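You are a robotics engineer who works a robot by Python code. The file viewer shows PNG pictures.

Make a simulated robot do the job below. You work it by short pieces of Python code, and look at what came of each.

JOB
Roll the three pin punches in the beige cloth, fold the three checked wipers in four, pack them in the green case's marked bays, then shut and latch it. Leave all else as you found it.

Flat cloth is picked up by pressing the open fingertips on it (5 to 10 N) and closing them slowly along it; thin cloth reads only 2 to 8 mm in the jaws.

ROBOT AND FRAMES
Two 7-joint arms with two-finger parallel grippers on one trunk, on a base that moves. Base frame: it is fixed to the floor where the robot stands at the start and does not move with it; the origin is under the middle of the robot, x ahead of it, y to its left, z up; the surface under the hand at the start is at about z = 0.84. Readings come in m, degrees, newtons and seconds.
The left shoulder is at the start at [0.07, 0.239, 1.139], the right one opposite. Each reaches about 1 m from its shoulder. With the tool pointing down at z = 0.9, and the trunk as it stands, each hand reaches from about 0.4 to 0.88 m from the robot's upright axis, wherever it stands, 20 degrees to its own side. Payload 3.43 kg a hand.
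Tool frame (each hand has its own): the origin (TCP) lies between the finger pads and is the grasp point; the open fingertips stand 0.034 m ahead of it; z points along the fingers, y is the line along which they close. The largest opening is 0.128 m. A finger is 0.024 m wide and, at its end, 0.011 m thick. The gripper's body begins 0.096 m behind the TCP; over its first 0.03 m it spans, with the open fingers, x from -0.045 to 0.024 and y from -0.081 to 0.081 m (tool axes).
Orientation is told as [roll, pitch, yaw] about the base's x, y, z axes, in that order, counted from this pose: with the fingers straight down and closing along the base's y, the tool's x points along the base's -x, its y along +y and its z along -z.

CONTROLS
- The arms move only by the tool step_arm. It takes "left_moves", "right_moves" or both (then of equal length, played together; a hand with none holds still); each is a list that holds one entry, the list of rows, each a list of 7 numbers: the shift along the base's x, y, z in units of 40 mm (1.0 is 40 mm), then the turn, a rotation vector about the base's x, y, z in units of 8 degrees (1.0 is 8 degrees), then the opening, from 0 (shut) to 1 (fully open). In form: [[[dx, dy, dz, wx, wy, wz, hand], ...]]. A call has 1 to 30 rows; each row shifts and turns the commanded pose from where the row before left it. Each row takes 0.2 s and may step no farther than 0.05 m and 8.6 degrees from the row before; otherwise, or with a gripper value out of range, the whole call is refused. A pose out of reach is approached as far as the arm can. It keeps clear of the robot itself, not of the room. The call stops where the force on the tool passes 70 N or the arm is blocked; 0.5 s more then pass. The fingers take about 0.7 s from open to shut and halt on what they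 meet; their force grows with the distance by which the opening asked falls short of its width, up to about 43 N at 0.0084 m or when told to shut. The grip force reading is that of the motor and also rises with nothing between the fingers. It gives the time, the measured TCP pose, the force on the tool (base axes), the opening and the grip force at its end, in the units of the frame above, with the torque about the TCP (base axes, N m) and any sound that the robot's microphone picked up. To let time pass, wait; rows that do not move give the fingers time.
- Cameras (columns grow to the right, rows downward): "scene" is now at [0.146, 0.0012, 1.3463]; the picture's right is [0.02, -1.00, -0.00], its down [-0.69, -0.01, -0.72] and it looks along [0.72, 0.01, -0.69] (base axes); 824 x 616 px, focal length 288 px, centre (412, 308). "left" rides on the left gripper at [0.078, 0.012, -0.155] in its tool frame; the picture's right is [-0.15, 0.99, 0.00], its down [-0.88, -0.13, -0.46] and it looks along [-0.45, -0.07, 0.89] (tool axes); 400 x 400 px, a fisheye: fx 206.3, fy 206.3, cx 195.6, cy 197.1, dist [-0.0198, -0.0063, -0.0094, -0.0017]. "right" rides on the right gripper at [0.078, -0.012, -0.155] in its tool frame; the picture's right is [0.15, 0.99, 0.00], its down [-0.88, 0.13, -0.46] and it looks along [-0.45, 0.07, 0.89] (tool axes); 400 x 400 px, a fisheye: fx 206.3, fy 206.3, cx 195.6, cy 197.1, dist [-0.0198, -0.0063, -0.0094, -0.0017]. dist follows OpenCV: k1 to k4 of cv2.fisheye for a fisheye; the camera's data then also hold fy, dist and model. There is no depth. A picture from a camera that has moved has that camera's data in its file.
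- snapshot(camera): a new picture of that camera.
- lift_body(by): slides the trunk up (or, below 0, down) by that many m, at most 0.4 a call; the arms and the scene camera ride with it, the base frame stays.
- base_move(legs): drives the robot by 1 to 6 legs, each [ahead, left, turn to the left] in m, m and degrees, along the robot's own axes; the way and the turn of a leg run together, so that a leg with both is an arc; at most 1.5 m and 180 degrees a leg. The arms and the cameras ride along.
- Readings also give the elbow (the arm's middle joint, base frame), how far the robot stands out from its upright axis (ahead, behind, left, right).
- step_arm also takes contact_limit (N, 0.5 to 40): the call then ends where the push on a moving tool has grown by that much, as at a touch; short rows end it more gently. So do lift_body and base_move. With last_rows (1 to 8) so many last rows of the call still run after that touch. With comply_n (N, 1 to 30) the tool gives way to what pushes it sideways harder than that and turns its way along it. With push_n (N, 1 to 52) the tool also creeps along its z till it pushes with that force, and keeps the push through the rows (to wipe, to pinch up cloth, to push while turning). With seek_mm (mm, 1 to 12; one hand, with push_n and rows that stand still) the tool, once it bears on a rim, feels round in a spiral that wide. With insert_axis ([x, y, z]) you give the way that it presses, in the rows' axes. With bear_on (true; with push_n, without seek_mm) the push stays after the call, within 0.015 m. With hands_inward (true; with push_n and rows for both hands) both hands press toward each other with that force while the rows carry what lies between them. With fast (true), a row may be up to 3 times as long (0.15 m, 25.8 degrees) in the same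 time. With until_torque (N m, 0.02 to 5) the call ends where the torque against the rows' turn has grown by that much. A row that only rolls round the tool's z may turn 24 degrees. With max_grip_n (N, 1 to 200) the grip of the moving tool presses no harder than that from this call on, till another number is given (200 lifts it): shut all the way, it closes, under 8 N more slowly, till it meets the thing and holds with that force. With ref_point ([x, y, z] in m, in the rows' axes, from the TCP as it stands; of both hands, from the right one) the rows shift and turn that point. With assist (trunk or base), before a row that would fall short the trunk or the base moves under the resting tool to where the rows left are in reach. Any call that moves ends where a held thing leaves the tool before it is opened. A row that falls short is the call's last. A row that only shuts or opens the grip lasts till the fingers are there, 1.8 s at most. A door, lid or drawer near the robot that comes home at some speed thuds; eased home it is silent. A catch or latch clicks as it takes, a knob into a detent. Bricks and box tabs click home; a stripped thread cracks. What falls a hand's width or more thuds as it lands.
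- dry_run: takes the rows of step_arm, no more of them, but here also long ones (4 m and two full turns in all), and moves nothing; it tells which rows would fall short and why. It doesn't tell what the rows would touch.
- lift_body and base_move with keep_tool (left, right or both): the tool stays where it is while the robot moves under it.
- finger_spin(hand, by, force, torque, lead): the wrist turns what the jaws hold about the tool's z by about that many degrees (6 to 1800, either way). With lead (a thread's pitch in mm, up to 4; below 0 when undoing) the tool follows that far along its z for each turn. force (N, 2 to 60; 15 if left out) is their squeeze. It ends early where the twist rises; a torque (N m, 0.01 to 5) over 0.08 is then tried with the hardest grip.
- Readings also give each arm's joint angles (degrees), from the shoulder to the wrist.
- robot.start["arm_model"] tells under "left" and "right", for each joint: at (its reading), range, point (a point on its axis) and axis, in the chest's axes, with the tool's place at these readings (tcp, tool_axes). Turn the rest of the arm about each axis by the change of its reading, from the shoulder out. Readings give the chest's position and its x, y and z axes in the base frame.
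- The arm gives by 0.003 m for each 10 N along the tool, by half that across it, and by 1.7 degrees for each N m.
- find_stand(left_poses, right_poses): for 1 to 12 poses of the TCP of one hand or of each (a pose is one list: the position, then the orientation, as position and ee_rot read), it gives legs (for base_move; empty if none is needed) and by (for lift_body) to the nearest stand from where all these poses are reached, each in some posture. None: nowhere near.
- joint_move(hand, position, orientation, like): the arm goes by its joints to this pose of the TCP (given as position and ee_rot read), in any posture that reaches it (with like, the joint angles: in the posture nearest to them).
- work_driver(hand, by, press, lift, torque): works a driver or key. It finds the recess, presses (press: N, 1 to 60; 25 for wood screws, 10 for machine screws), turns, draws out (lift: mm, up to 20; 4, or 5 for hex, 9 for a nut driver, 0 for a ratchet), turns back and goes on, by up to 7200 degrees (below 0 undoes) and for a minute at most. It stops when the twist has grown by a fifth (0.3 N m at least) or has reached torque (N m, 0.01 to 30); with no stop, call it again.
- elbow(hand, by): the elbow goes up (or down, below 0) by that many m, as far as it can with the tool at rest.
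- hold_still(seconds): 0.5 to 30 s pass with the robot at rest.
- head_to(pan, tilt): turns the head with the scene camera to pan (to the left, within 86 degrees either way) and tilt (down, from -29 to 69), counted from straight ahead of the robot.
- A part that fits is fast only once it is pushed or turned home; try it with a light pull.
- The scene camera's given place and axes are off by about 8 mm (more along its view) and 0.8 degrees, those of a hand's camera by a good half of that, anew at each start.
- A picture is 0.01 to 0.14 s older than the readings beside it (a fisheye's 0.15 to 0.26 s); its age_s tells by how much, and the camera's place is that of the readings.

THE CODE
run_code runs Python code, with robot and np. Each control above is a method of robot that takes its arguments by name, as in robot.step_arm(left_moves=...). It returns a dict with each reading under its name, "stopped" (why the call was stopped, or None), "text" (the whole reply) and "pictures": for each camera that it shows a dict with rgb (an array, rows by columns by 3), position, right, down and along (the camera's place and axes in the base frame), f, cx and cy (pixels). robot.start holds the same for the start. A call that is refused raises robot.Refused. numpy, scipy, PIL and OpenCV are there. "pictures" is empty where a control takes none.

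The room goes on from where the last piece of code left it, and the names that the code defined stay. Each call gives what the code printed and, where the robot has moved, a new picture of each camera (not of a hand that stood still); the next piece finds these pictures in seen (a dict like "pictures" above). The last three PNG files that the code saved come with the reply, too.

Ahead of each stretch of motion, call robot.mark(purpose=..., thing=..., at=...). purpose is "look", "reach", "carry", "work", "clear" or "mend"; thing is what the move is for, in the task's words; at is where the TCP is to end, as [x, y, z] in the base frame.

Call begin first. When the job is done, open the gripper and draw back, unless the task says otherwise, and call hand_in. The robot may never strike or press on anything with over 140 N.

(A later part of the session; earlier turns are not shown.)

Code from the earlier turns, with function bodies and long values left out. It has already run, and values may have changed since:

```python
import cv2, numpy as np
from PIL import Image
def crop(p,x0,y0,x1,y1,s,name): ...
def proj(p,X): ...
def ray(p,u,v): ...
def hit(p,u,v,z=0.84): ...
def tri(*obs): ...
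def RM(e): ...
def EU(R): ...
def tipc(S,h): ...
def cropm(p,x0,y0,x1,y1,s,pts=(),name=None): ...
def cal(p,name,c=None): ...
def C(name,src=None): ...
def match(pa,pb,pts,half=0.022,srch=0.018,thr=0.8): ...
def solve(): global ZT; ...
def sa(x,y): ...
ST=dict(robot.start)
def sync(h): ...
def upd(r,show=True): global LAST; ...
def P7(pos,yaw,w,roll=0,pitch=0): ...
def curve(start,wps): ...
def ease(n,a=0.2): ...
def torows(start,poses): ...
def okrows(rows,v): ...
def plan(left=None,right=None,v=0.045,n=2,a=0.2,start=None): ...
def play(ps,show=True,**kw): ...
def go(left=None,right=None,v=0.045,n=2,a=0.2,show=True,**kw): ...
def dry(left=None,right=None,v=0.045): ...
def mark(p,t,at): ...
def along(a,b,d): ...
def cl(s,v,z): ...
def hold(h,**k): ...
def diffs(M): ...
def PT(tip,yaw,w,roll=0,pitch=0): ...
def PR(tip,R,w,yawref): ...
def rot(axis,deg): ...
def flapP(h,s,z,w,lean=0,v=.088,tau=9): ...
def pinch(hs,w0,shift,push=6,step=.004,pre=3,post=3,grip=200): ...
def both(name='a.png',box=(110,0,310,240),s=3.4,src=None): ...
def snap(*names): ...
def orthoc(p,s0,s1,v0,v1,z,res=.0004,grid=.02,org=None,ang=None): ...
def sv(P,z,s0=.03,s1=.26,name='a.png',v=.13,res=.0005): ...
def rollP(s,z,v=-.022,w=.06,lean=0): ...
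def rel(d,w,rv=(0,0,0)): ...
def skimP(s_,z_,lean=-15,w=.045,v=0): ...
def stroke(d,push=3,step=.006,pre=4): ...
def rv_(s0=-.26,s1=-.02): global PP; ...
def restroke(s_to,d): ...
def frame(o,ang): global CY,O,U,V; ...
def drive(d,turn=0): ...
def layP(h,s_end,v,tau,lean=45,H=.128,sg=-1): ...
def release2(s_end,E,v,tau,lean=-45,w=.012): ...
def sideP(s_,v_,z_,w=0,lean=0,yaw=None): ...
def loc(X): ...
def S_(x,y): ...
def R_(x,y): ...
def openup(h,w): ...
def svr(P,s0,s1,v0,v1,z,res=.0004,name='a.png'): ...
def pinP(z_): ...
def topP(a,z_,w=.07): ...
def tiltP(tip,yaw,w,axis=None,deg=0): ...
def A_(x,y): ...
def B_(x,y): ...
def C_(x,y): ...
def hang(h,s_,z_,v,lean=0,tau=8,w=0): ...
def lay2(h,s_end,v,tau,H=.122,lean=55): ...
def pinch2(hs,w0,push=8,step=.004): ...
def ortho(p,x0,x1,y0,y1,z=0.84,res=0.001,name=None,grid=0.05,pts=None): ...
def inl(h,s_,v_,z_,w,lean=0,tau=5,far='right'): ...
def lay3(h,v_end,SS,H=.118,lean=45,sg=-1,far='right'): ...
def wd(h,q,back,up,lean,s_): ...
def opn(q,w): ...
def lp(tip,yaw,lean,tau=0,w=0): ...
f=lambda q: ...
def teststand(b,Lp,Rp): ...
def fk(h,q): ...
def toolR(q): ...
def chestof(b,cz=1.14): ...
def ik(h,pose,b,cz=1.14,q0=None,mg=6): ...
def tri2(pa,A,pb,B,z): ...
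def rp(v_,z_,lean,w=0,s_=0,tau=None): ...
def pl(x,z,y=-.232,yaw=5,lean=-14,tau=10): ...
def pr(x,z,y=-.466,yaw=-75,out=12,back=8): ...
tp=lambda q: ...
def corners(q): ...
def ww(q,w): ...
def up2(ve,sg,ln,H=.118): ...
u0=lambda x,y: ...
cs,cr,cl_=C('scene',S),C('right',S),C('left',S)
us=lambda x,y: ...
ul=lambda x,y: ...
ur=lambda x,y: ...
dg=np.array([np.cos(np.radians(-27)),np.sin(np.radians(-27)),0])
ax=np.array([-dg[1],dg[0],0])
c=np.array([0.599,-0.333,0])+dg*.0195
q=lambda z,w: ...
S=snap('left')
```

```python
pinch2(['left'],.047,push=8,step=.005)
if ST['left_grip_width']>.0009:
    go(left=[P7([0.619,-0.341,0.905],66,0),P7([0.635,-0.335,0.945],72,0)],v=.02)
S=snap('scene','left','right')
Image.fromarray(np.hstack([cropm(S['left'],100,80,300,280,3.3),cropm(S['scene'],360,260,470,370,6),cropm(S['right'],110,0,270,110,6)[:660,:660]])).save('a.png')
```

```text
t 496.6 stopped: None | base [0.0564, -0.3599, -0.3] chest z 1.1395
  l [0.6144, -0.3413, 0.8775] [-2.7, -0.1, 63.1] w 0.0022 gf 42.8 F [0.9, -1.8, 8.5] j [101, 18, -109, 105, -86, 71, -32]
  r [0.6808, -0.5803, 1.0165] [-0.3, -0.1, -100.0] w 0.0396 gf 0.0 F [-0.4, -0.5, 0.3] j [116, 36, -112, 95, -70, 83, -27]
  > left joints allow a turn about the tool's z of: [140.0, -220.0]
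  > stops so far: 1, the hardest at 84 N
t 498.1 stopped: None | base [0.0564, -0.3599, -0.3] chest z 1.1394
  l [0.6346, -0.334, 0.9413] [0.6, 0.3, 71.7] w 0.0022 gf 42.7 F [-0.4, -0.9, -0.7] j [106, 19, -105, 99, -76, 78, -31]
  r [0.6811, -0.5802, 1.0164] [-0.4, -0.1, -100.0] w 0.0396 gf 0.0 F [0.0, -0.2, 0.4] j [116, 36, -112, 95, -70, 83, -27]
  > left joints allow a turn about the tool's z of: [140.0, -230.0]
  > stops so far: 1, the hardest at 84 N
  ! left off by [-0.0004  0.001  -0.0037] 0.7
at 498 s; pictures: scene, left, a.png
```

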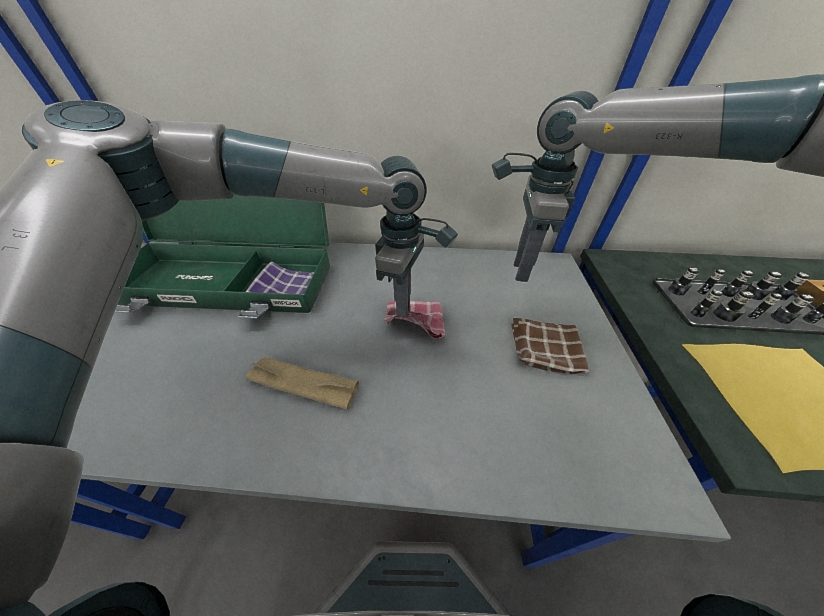

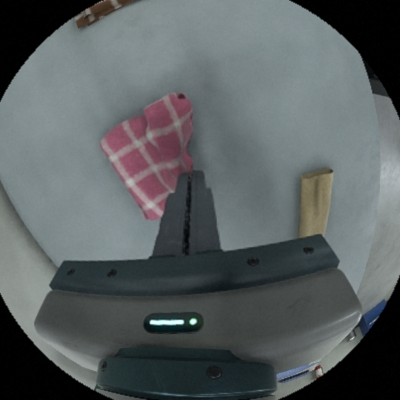

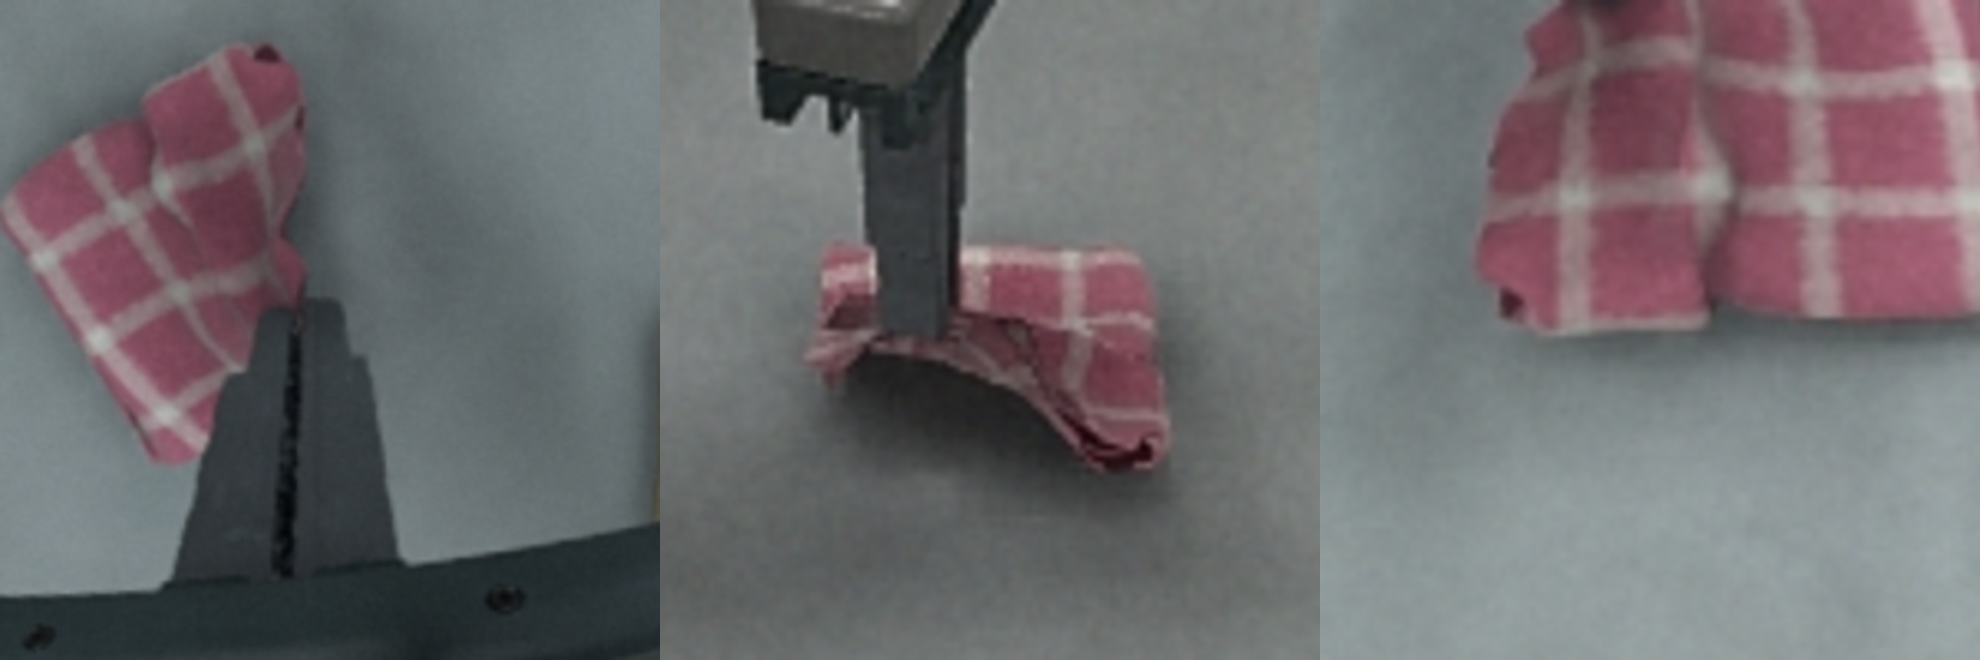

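```python
cropm(S['scene'],378,290,453,350,12,name='c.png')
Lw=[P7([0.655,-0.335,1.02],78,0),P7([0.64,-0.33,1.11],84,0),P7([0.615,-0.325,1.19],88,0)]
d=dry(Lw)
if 'every row' in d['text']:
    mark('mend','pink checked wiper',Lw[-1]);go(Lw,v=.03)
S=snap('scene','left','right')
both('a.png',(60,0,360,300),2.2,S);cropm(S['scene'],330,190,500,380,5,name='b.png');
```

```text
every row is in reach
t 500.9 stopped: None | base [0.0564, -0.3599, -0.3] chest z 1.1393
  l [0.6149, -0.3244, 1.1868] [0.5, 0.1, 88.0] w 0.0022 gf 43.5 F [-1.0, -1.0, -0.8] j [125, 18, -97, 88, -57, 96, -22]
  r [0.681, -0.5801, 1.0164] [-0.4, -0.1, -100.0] w 0.0396 gf 0.0 F [0.1, -0.9, -0.4] j [116, 36, -112, 95, -70, 83, -27]
  > left joints allow a turn about the tool's z of: [150.0, -220.0]
  > stops so far: 1, the hardest at 84 N
  ! left off by [-0.0001  0.0006 -0.0032] 0.5
at 501 s; pictures: scene, left, c.png, a.png, b.png
```

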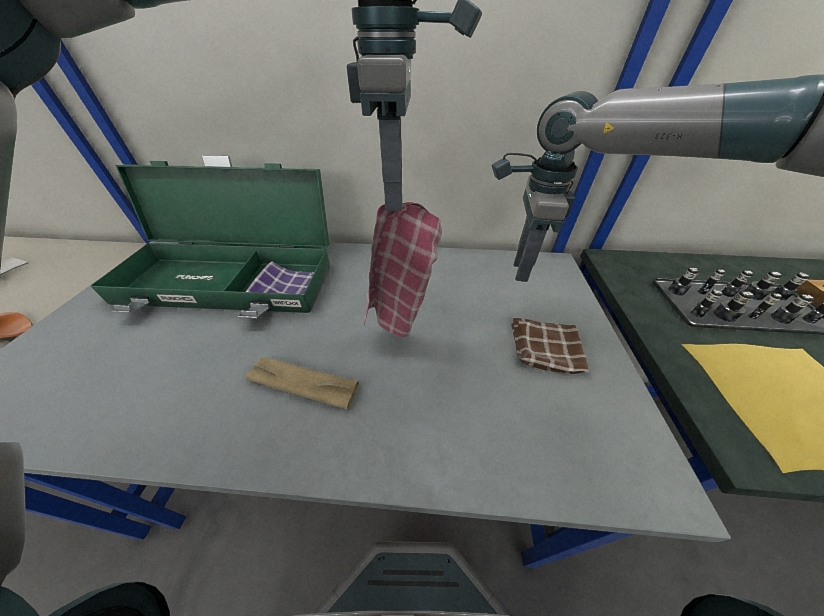

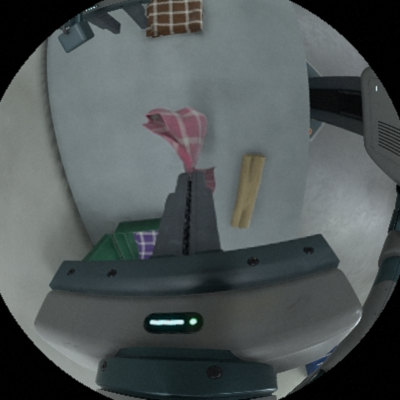

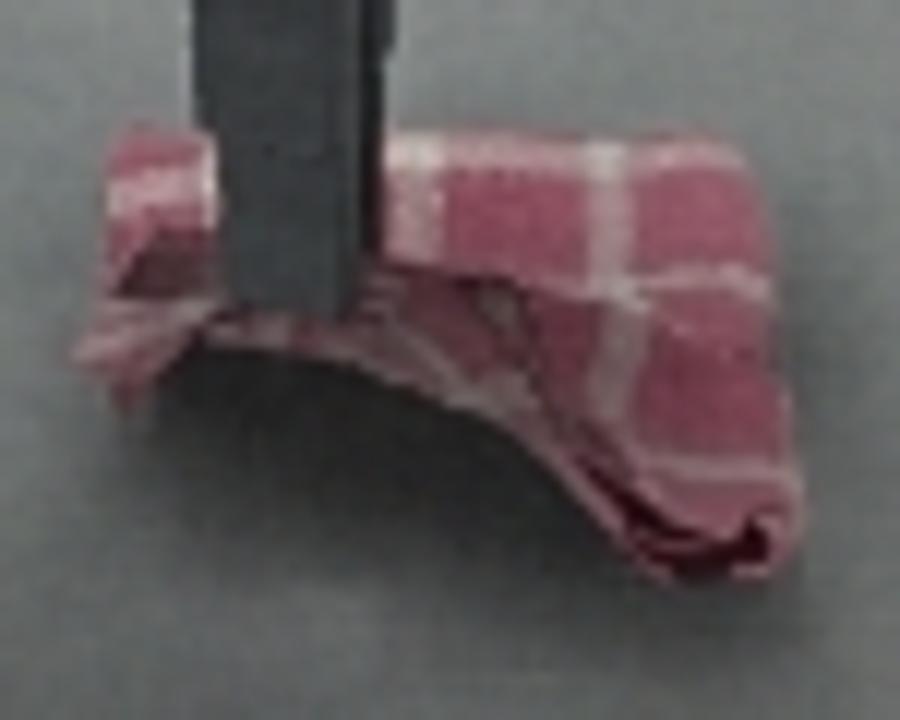

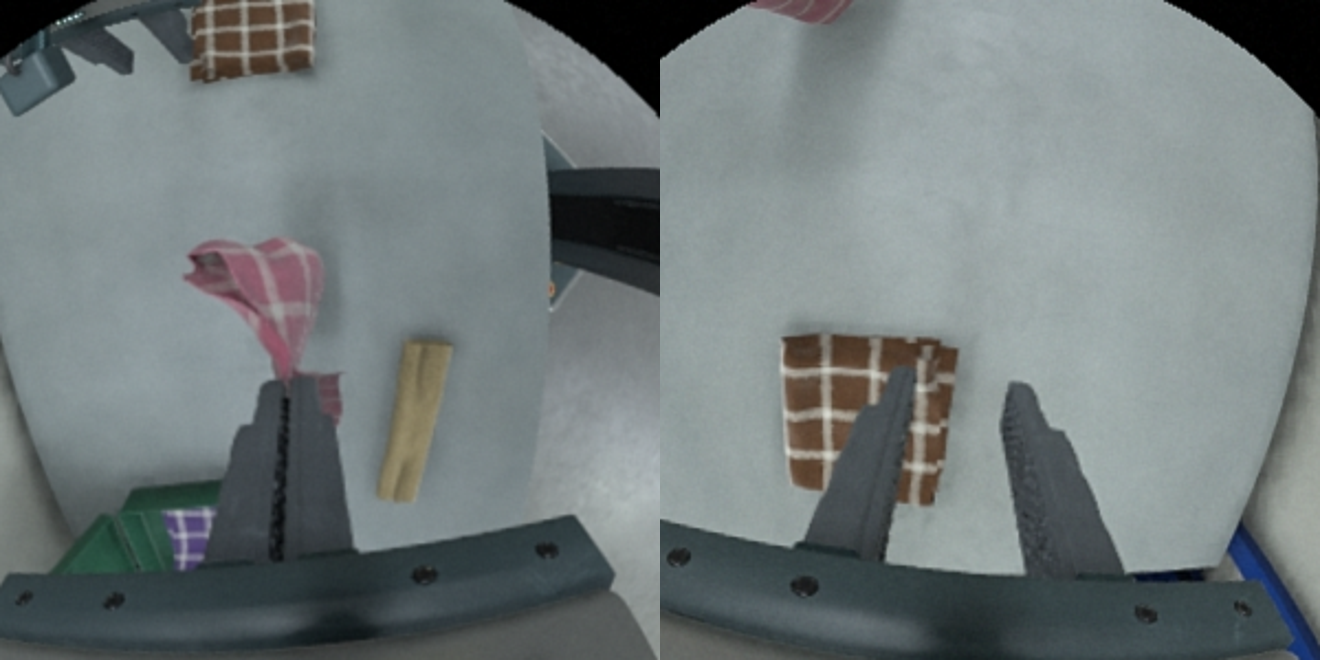

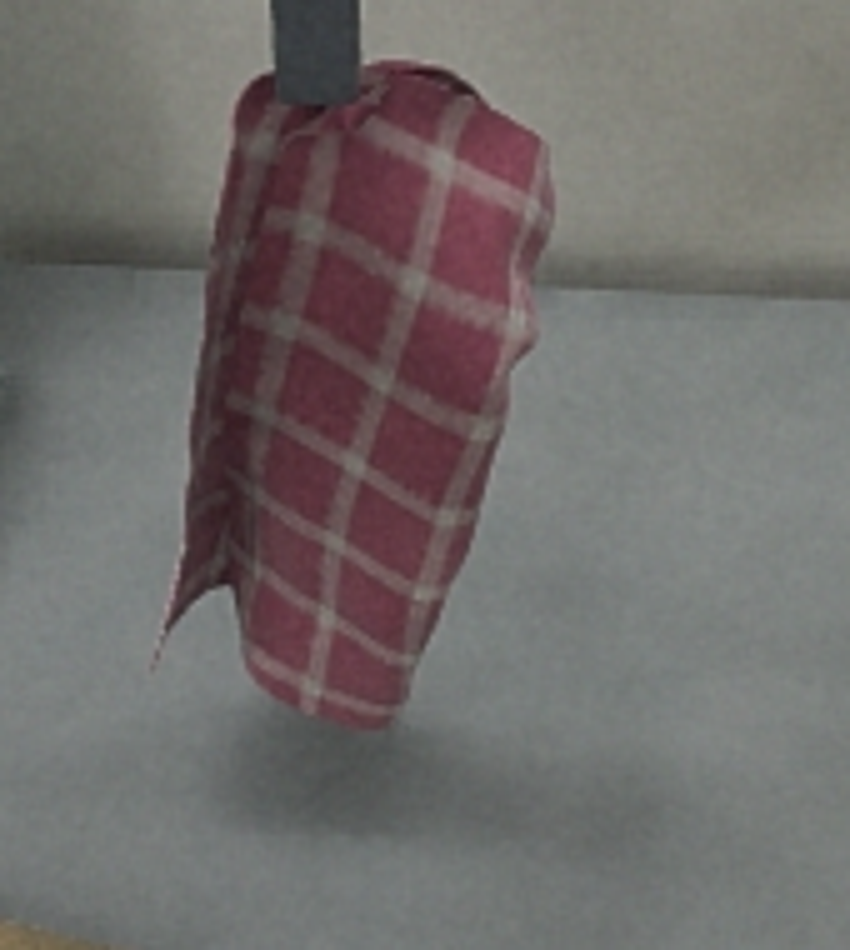

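```python
cs,cl_=C('scene',S),C('left',S)
us=lambda x,y:(330+x/5-.5,190+y/5-.5);ul=lambda x,y:(60+x/2.2-.5,y/2.2-.5)
print(tri((cs,*us(153,675)),(cl_,*ul(343,373))),tri((cs,*us(153,675)),(cl_,*ul(340,420))))
Image.fromarray(np.hstack([cropm(S['left'],130,90,240,210,7),cropm(S['scene'],350,280,420,350,12)])).save('a.png')
```

```text
(array([ 0.57982666, -0.25134308,  0.92488278]), [0.00023963474298625422, 0.00023963474298621247]) (array([ 0.58569849, -0.230658  ,  0.93361554]), [0.02340651525246468, 0.02340651525246474])
at 501 s; pictures: a.png
```

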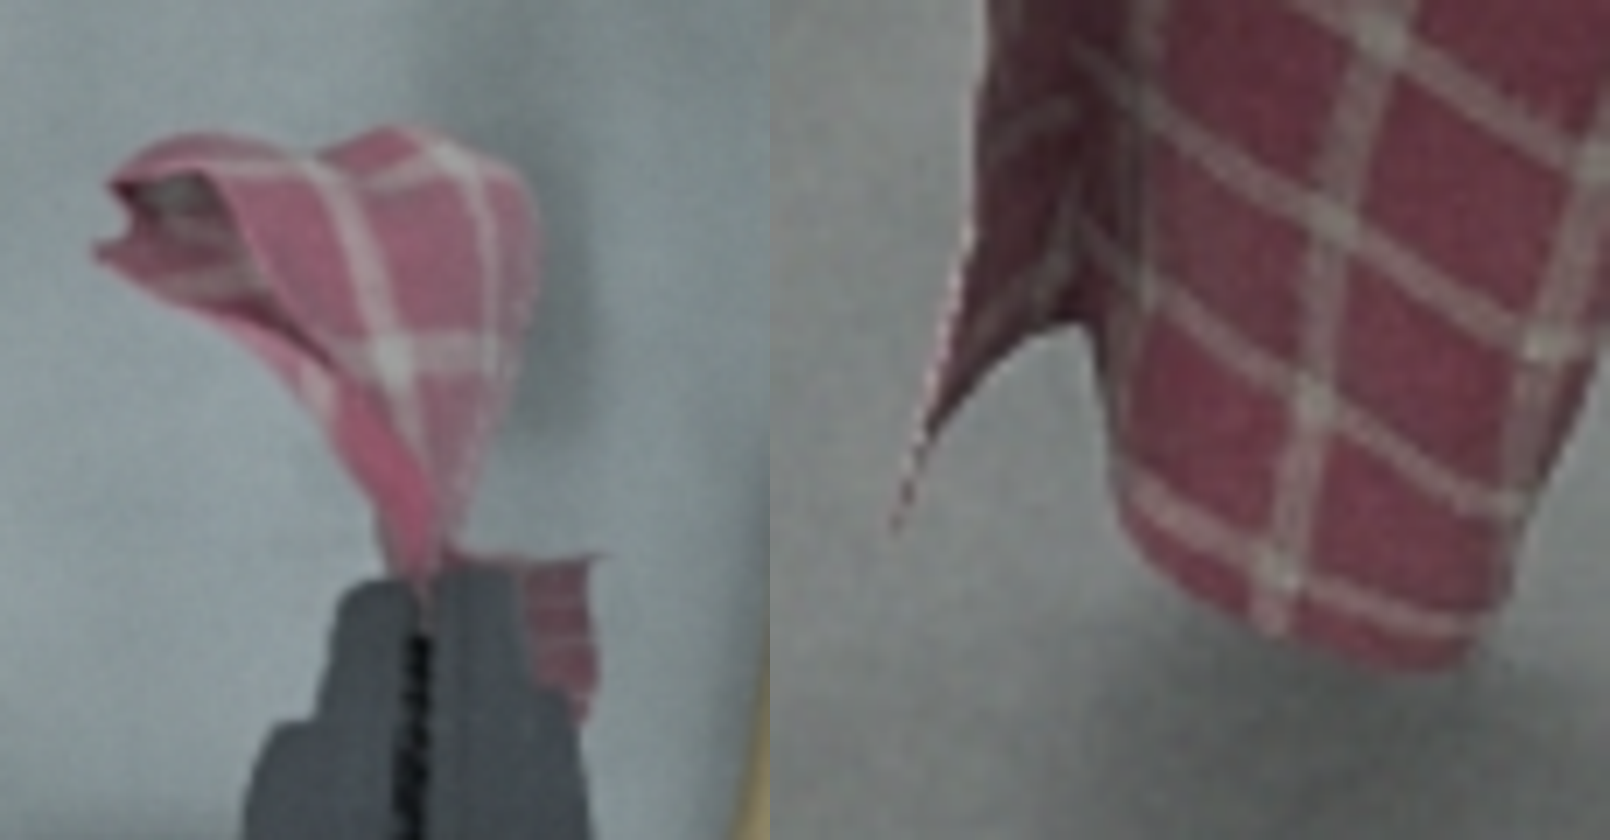

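```python
def side(tip,yaw,lean,w):  # lean>0: hand lies to the right of its tip
    return PR(tip,rot([0,0,1],yaw+90 if yaw<0 else yaw-90)@rot([1,0,0],lean)@RM([0,0,-90 if yaw<0 else 90]),w,yaw)
Lw=[P7([0.64,-0.29,1.22],128,0),P7([0.665,-0.26,1.24],168,0)]
Rw=[side([0.63,-0.50,0.985],-95,35,.04),side([0.59,-0.36,0.995],-90,72,.04)]
d=dry(Lw,Rw)
if 'every row' in d['text']:
    mark('mend','pink checked wiper',[0.587,-0.30,0.995]);go(Lw,Rw,v=.03,a=.35)
S=snap('scene','left','right')
both('a.png',(60,0,360,300),2.2,S);cropm(S['scene'],310,150,500,350,5,name='b.png');
```

```text
every row is in reach
t 506.7 stopped: None | base [0.0564, -0.3599, -0.3] chest z 1.1385
  l [0.6645, -0.26, 1.2367] [0.3, 0.2, 167.9] w 0.0022 gf 42.8 F [0.3, -0.4, -0.5] j [134, 19, -112, 76, -49, 96, 39]
  r [0.5914, -0.3929, 1.002] [-0.8, 72.0, -90.5] w 0.0396 gf 0.1 F [-4.8, -1.8, -5.3] j [79, 50, -85, 115, -44, 31, -58]
  > left joints allow a turn about the tool's z of: [220.0, -150.0]
  > right joints allow a turn about the tool's z of: [310.0, -130.0]
  > stops so far: 1, the hardest at 84 N
  ! left off by [-0.0005  0.     -0.0033] 0.4
  ! right off by [ 0.0014 -0.0006 -0.0035] 0.4
at 507 s; pictures: scene, right, left, a.png, b.png
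```

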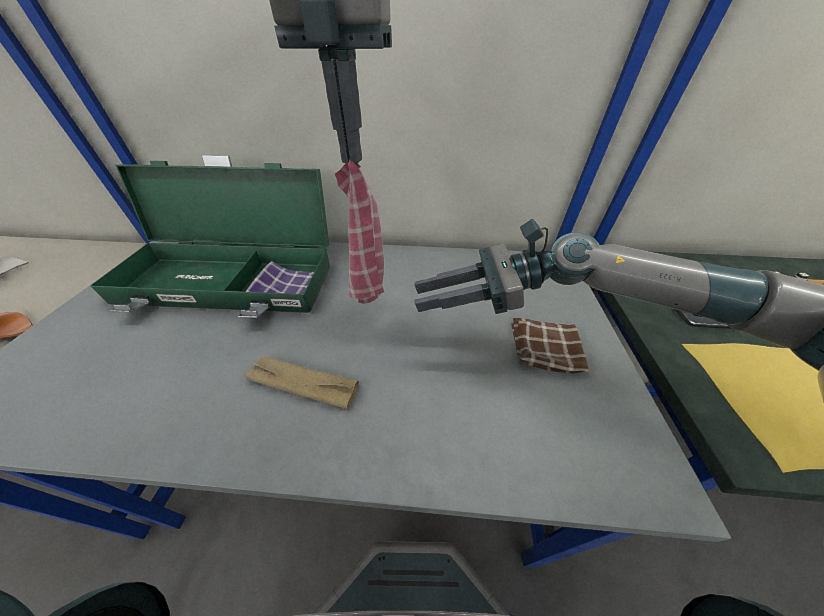

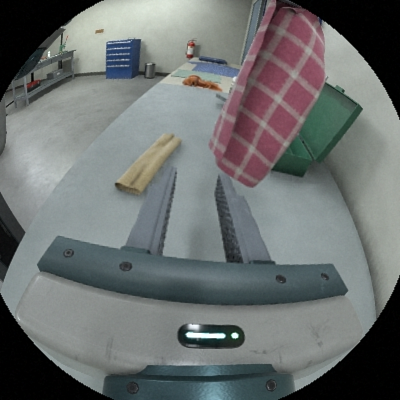

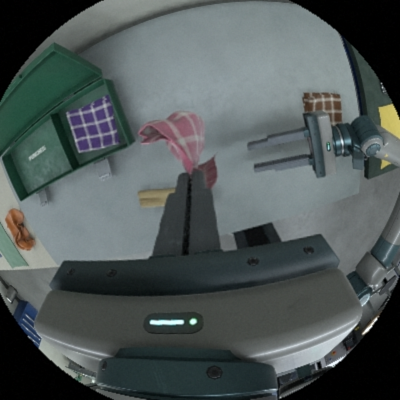

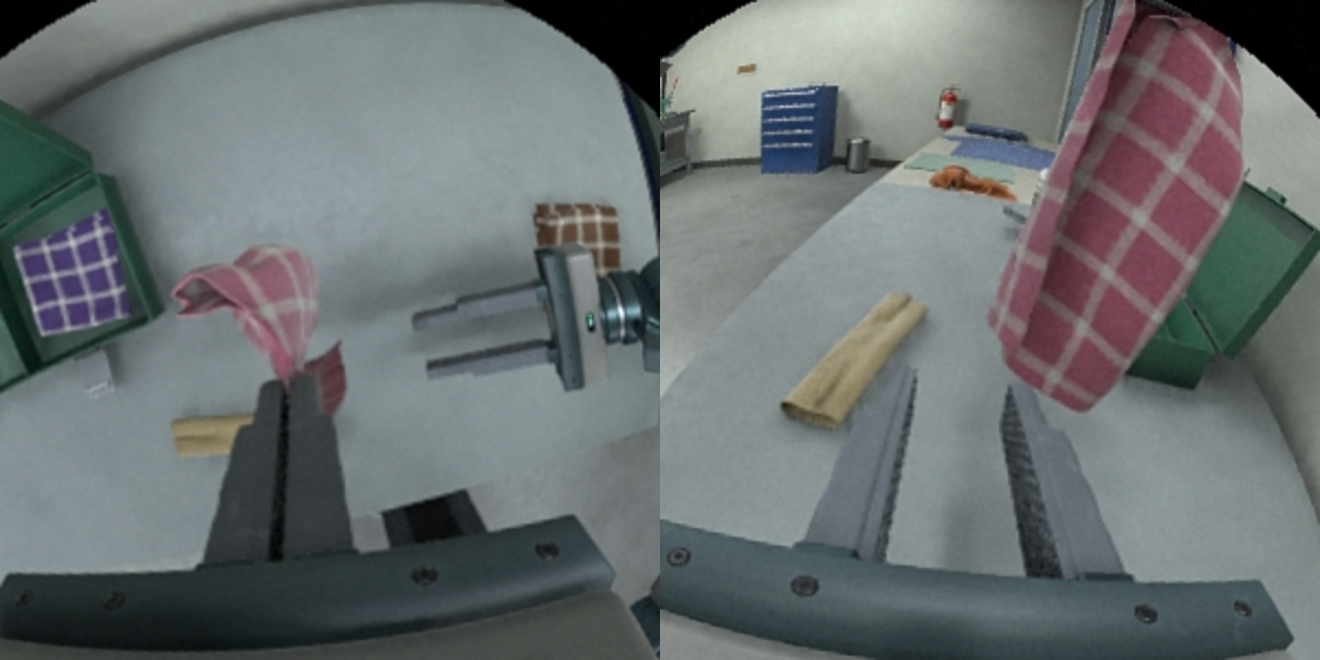

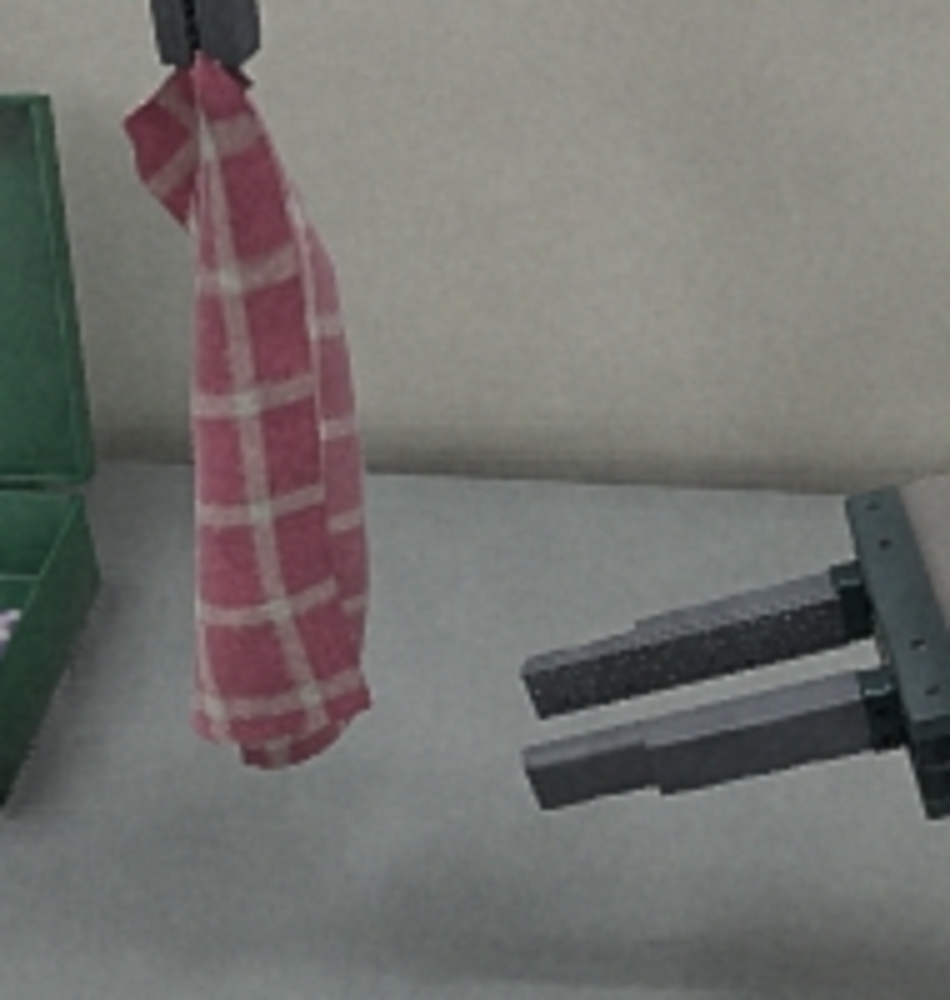

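```python
cs,cr,cl_=C('scene',S),C('right',S),C('left',S)
Image.fromarray(np.hstack([cropm(S['left'],185,140,235,200,12),cropm(S['scene'],340,260,400,320,12),cropm(S['right'],195,115,270,195,9)])).save('a.png')
us=lambda x,y:(310+x/5-.5,150+y/5-.5);ul=lambda x,y:(60+x/2.2-.5,y/2.2-.5);ur=lambda x,y:(60+(x-660)/2.2-.5,y/2.2-.5)
print('corner',tri((cs,*us(370,707)),(cl_,*ul(341,340)),(cr,*ur(1008,362))))
print('corner2',tri((cs,*us(370,707)),(cl_,*ul(341,340))))
print('x11',tri((cs,*us(308,697)),(cr,*ur(1003,318))))
```

```text
corner (array([ 0.62045242, -0.29464926,  0.97278996]), [0.005078407104188713, 0.005835583362375196, 0.0036762224608277833])
corner2 (array([ 0.62034447, -0.29382396,  0.977324  ]), [0.004728726522668696, 0.004728726522668585])
x11 (array([ 0.61393444, -0.27598076,  0.98754911]), [0.0002983009273017761, 0.00029830092730172606])
at 507 s; pictures: a.png
```

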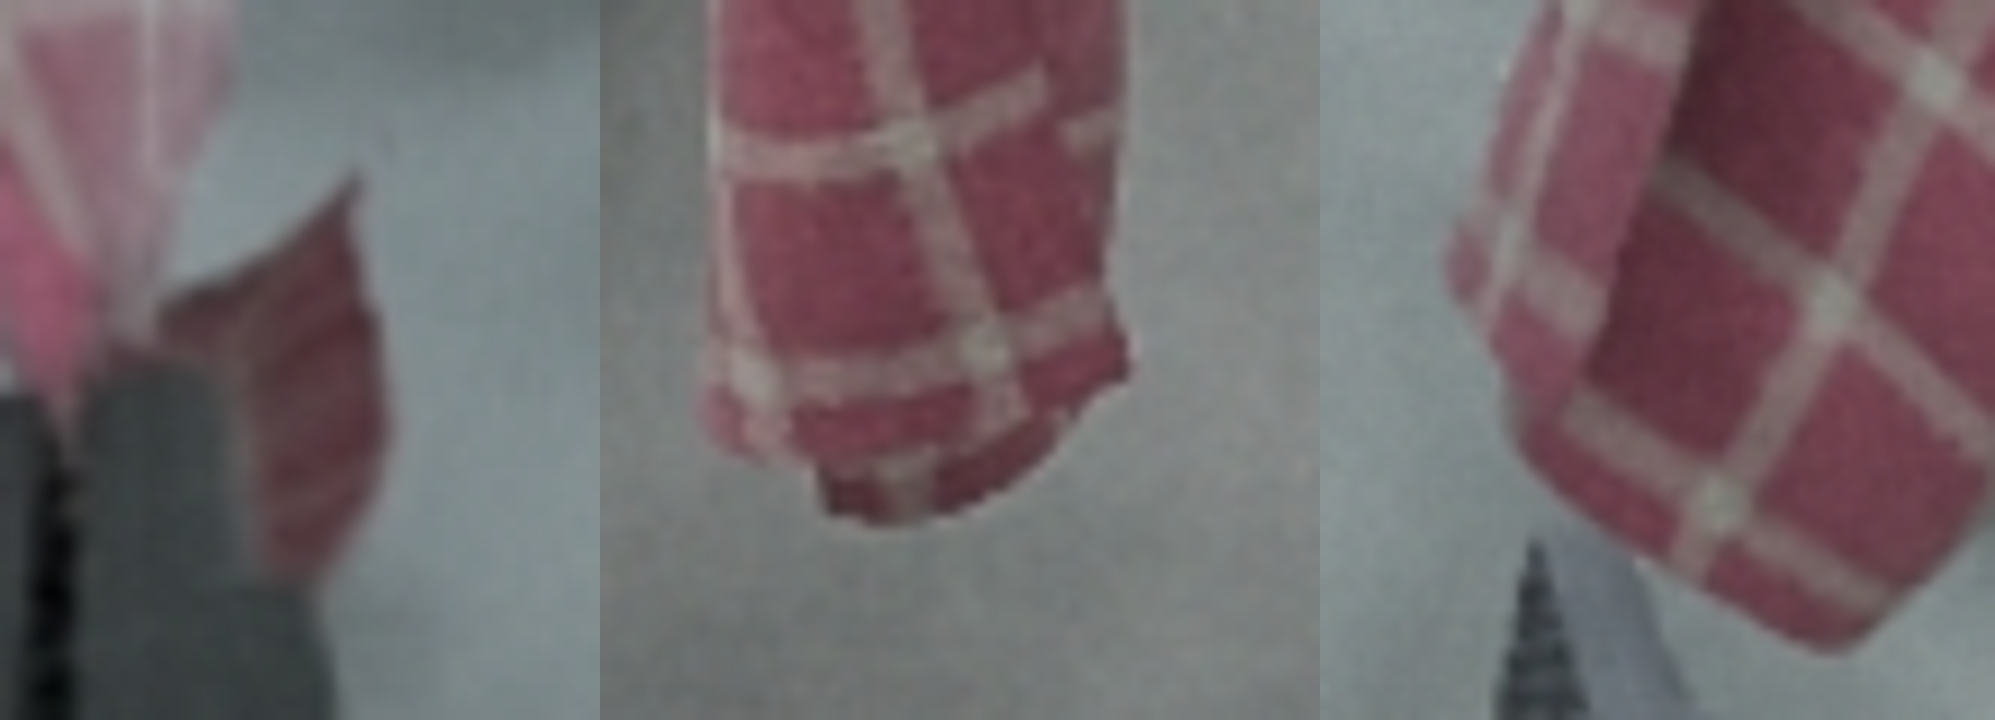

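```python
Rw=[side([0.612,-0.33,0.992],-90,76,.028),side([0.617,-0.30,0.987],-90,78,.028),side([0.617,-0.277,0.985],-90,78,.028)]
d=dry(right=Rw)
if 'every row' in d['text']:
    go(right=Rw,v=.02,a=.3)
    S=snap('scene','left','right')
    Image.fromarray(np.hstack([cropm(S['left'],175,130,255,210,8),cropm(S['scene'],335,250,415,330,8),cropm(S['right'],140,100,260,220,640/120)])).save('a.png')
```

```text
every row is in reach
t 508.9 stopped: None | base [0.0564, -0.3599, -0.3] chest z 1.1385
  l [0.6651, -0.2593, 1.2368] [0.3, 0.2, 167.8] w 0.0022 gf 43.4 F [0.4, -0.6, -0.7] j [134, 19, -112, 76, -49, 96, 39]
  r [0.6182, -0.3104, 0.9883] [-1.0, 77.7, -90.8] w 0.0295 gf 0.0 F [-4.6, -1.8, -5.9] j [74, 38, -83, 108, -45, 25, -60]
  > right joints allow a turn about the tool's z of: [330.0, -130.0]
  > stops so far: 1, the hardest at 84 N
  ! right off by [ 0.0012 -0.0001 -0.0038] 0.4
at 509 s; pictures: scene, right, a.png
```

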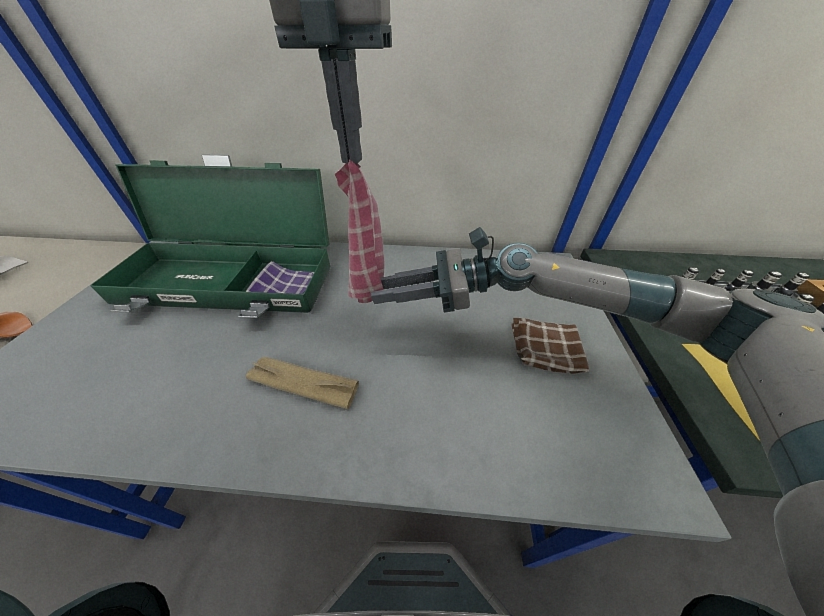

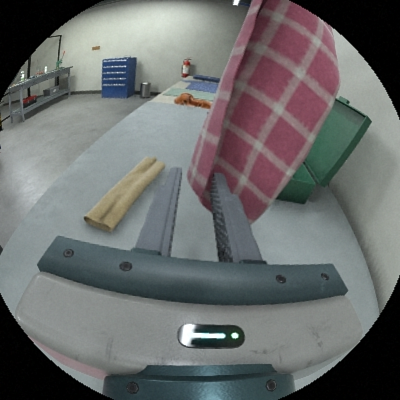

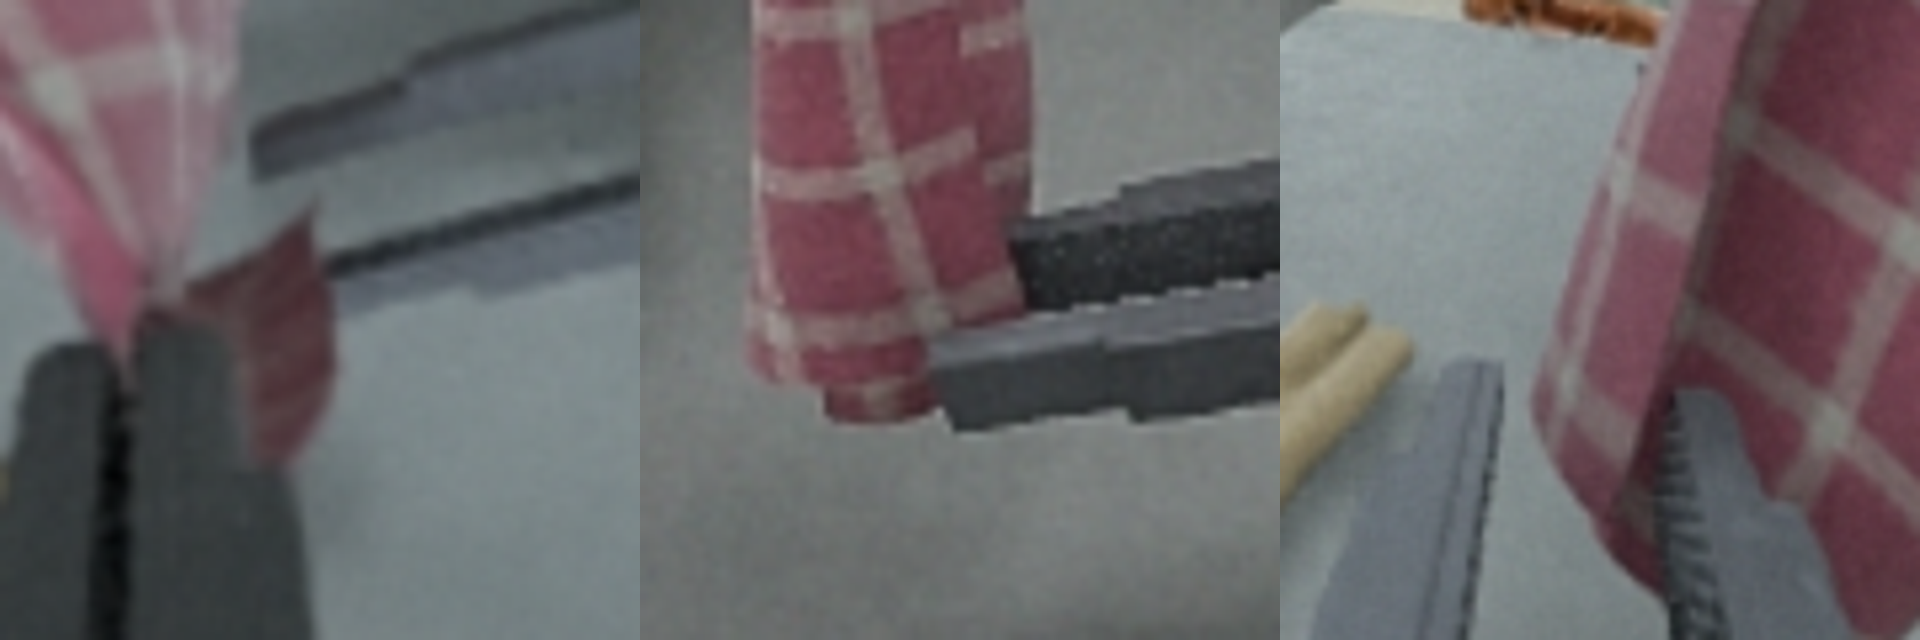

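```python
go(right=[side([0.618,-0.273,0.987],-90,78,.02)],n=1,a=0,show=False)
go(right=[hold('right',w=0)],n=4,a=0,show=False);go(right=[hold('right')],n=1,a=0)
def lq(tip,yaw,lean,w): return PR(tip,rot([1,0,0],-lean)@RM([0,0,yaw]),w,yaw)
Rw=[side([0.62,-0.34,1.02],-90,62,0),side([0.62,-0.41,1.09],-90,40,0),side([0.62,-0.43,1.17],-90,20,0)]
Lw=[lq([0.655,-0.24,1.13],165,8,0),lq([0.635,-0.26,1.02],155,24,0),lq([0.62,-0.325,0.955],145,36,0)]
d=dry(Lw,Rw)
ps=plan(Lw,Rw,v=.03);print(np.round([np.linalg.norm(tp(a)-tp(b)) for a,b in zip(ps['left'],ps['right'])],3))
if 'every row' in d['text'] and ST['right_grip_width']>.0004:
    mark('mend','pink checked wiper',Rw[-1]);play(ps)
S=snap('scene','left','right')
both('a.png',(60,0,360,300),2.2,S);cropm(S['scene'],330,160,530,380,4.5,name='b.png');
```

```text
! right off by [ 0.0013 -0.0003 -0.0036] 0.4
  ! right off by [ 0.0014 -0.0006 -0.0031] 0.1
t 516.3 stopped: None | base [0.0564, -0.3599, -0.3] chest z 1.1385
  l [0.6651, -0.2593, 1.2368] [0.3, 0.2, 167.8] w 0.0022 gf 43.4 F [0.2, -1.2, -0.8] j [134, 19, -112, 76, -49, 96, 39]
  r [0.6194, -0.3069, 0.9909] [0.1, 77.9, -89.8] w 0.0018 gf 43.3 F [-4.9, -1.9, -5.9] j [74, 38, -83, 108, -45, 25, -60]
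  > right joints allow a turn about the tool's z of: [330.0, -130.0]
  > stops so far: 1, the hardest at 84 N
  ! right off by [ 0.0014 -0.0006 -0.0032] 0.1
every row is in reach
[0.211 0.191 0.167 0.149 0.139 0.142 0.156 0.173 0.192 0.212 0.229 0.239]
t 519.3 stopped: None | base [0.0564, -0.3598, -0.3] chest z 1.1387
  l [0.6216, -0.3074, 0.9916] [33.5, 20.9, 152.0] w 0.0025 gf 43.2 F [2.6, -12.0, 25.7] j [106, 41, -107, 111, -61, 46, 24]
  r [0.6196, -0.4376, 1.187] [-0.7, 19.0, -89.8] w 0.0018 gf 42.4 F [-3.8, 11.5, -28.0] j [127, 31, -102, 94, -48, 79, -30]
  > left joints allow a turn about the tool's z of: [200.0, -190.0]
  > right joints allow a turn about the tool's z of: [230.0, -150.0]
  > stops so far: 1, the hardest at 84 N
  ! left off by [ 0.0016 -0.0024  0.0091] 2.9
  ! right off by [-0.0004  0.004  -0.0149] 1.3
at 519 s; pictures: scene, right, left, a.png, b.png
```

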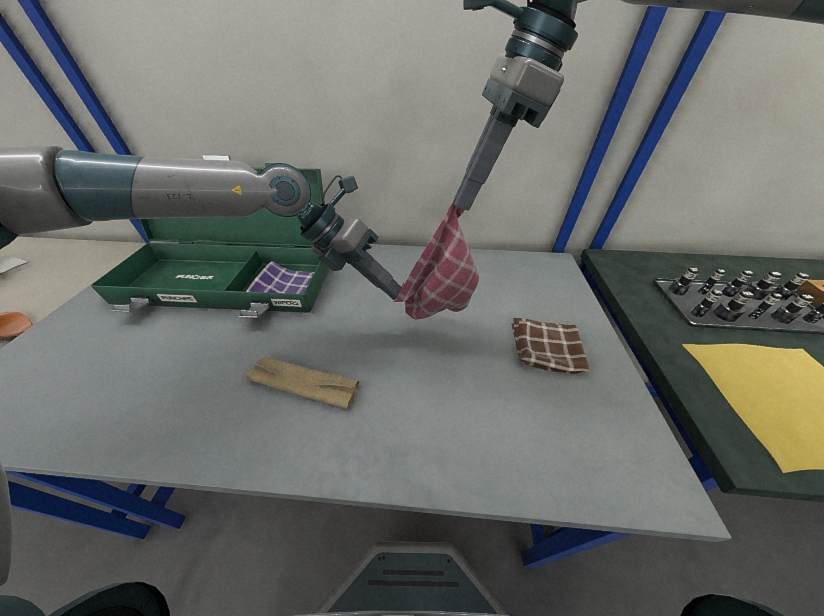

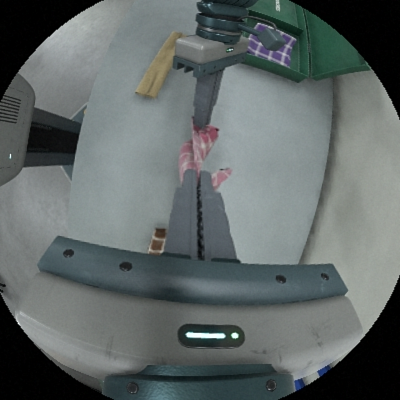

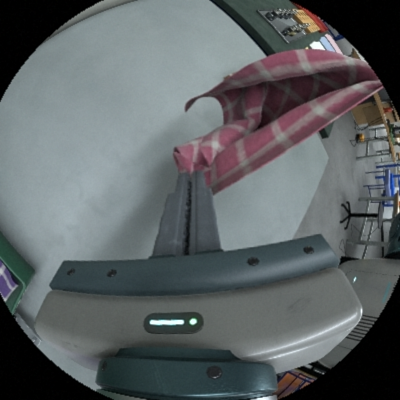

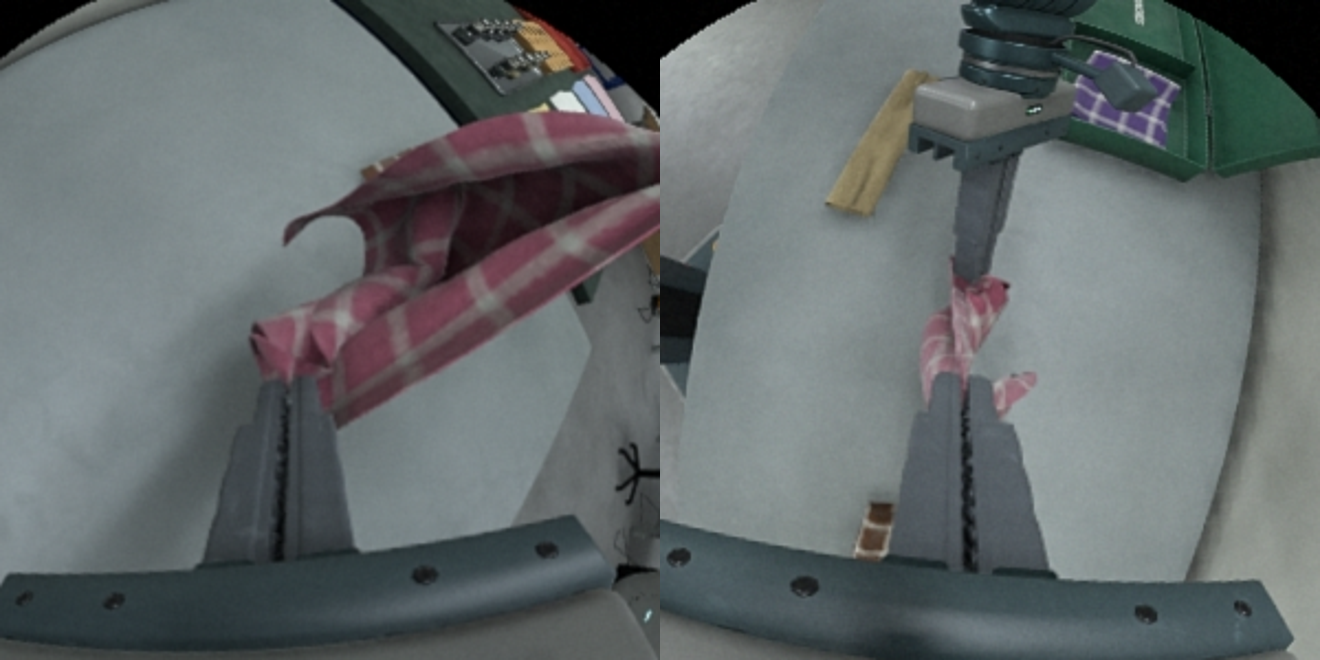

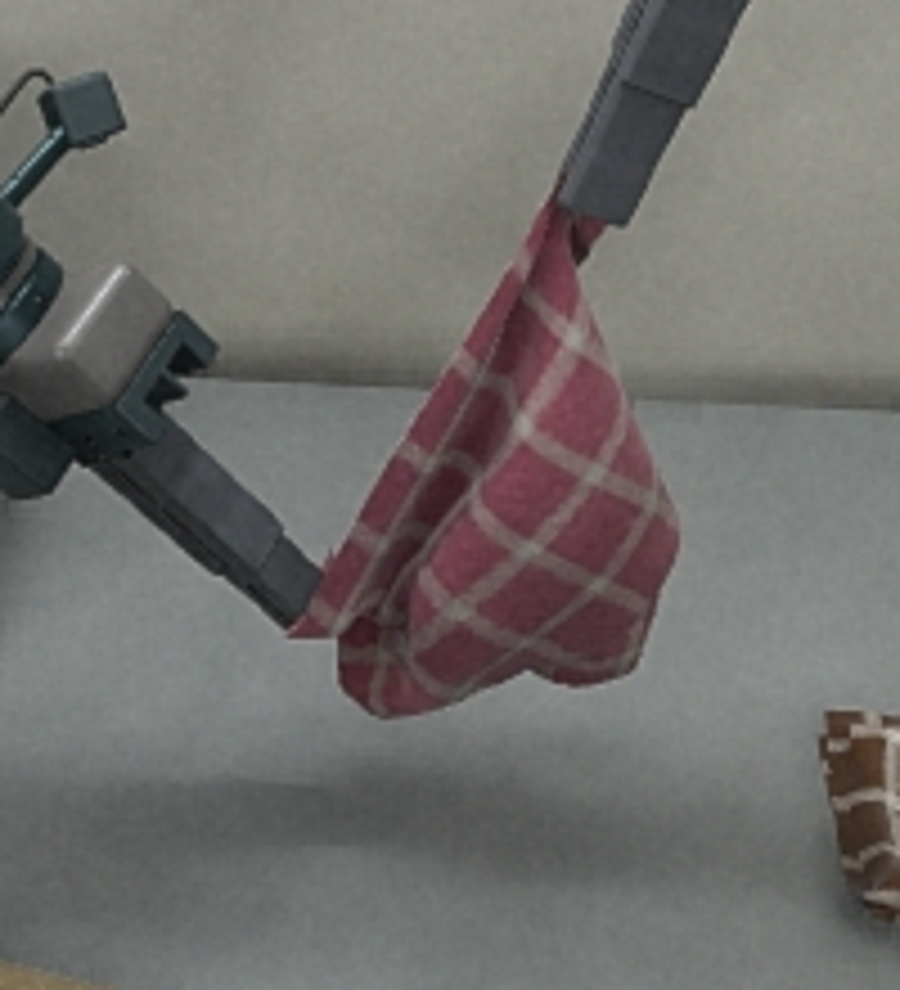

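```python
go([lq([0.62,-0.365,0.958],145,40,0)],[side([0.62,-0.43,1.155],-90,20,0)],n=3,a=0,show=False)
go(left=[hold('left',w=.03)],n=3,a=0,show=False)
Lw=[lq([0.615,-0.335,0.972],135,44,.035),side([0.60,-0.31,0.97],95,-62,.035)]
d=dry(Lw)
if 'every row' in d['text']: go(Lw)
S=snap('scene','left','right')
both('a.png',(60,0,360,300),2.2,S);cropm(S['scene'],350,180,550,400,4.5,name='b.png');
```

```text
! right off by [ 0.0009  0.0009 -0.0064] 0.9
every row is in reach
t 537.2 stopped: None | base [0.0564, -0.3599, -0.3] chest z 1.1405
  l [0.597, -0.2792, 0.9823] [0.6, 61.9, 95.2] w 0.0353 gf 0.1 F [0.7, -0.9, -1.1] j [82, 56, -87, 118, -59, 34, -43]
  r [0.6211, -0.4407, 1.1829] [-0.5, 19.8, -89.9] w 0.0018 gf 42.9 F [-2.1, 0.0, -1.7] j [126, 32, -102, 95, -49, 78, -30]
  > left joints allow a turn about the tool's z of: [140.0, -300.0]
  > stops so far: 1, the hardest at 84 N
  ! left off by [-0.0004  0.0009 -0.0037] 0.4
at 537 s; pictures: scene, right, left, a.png, b.png
```

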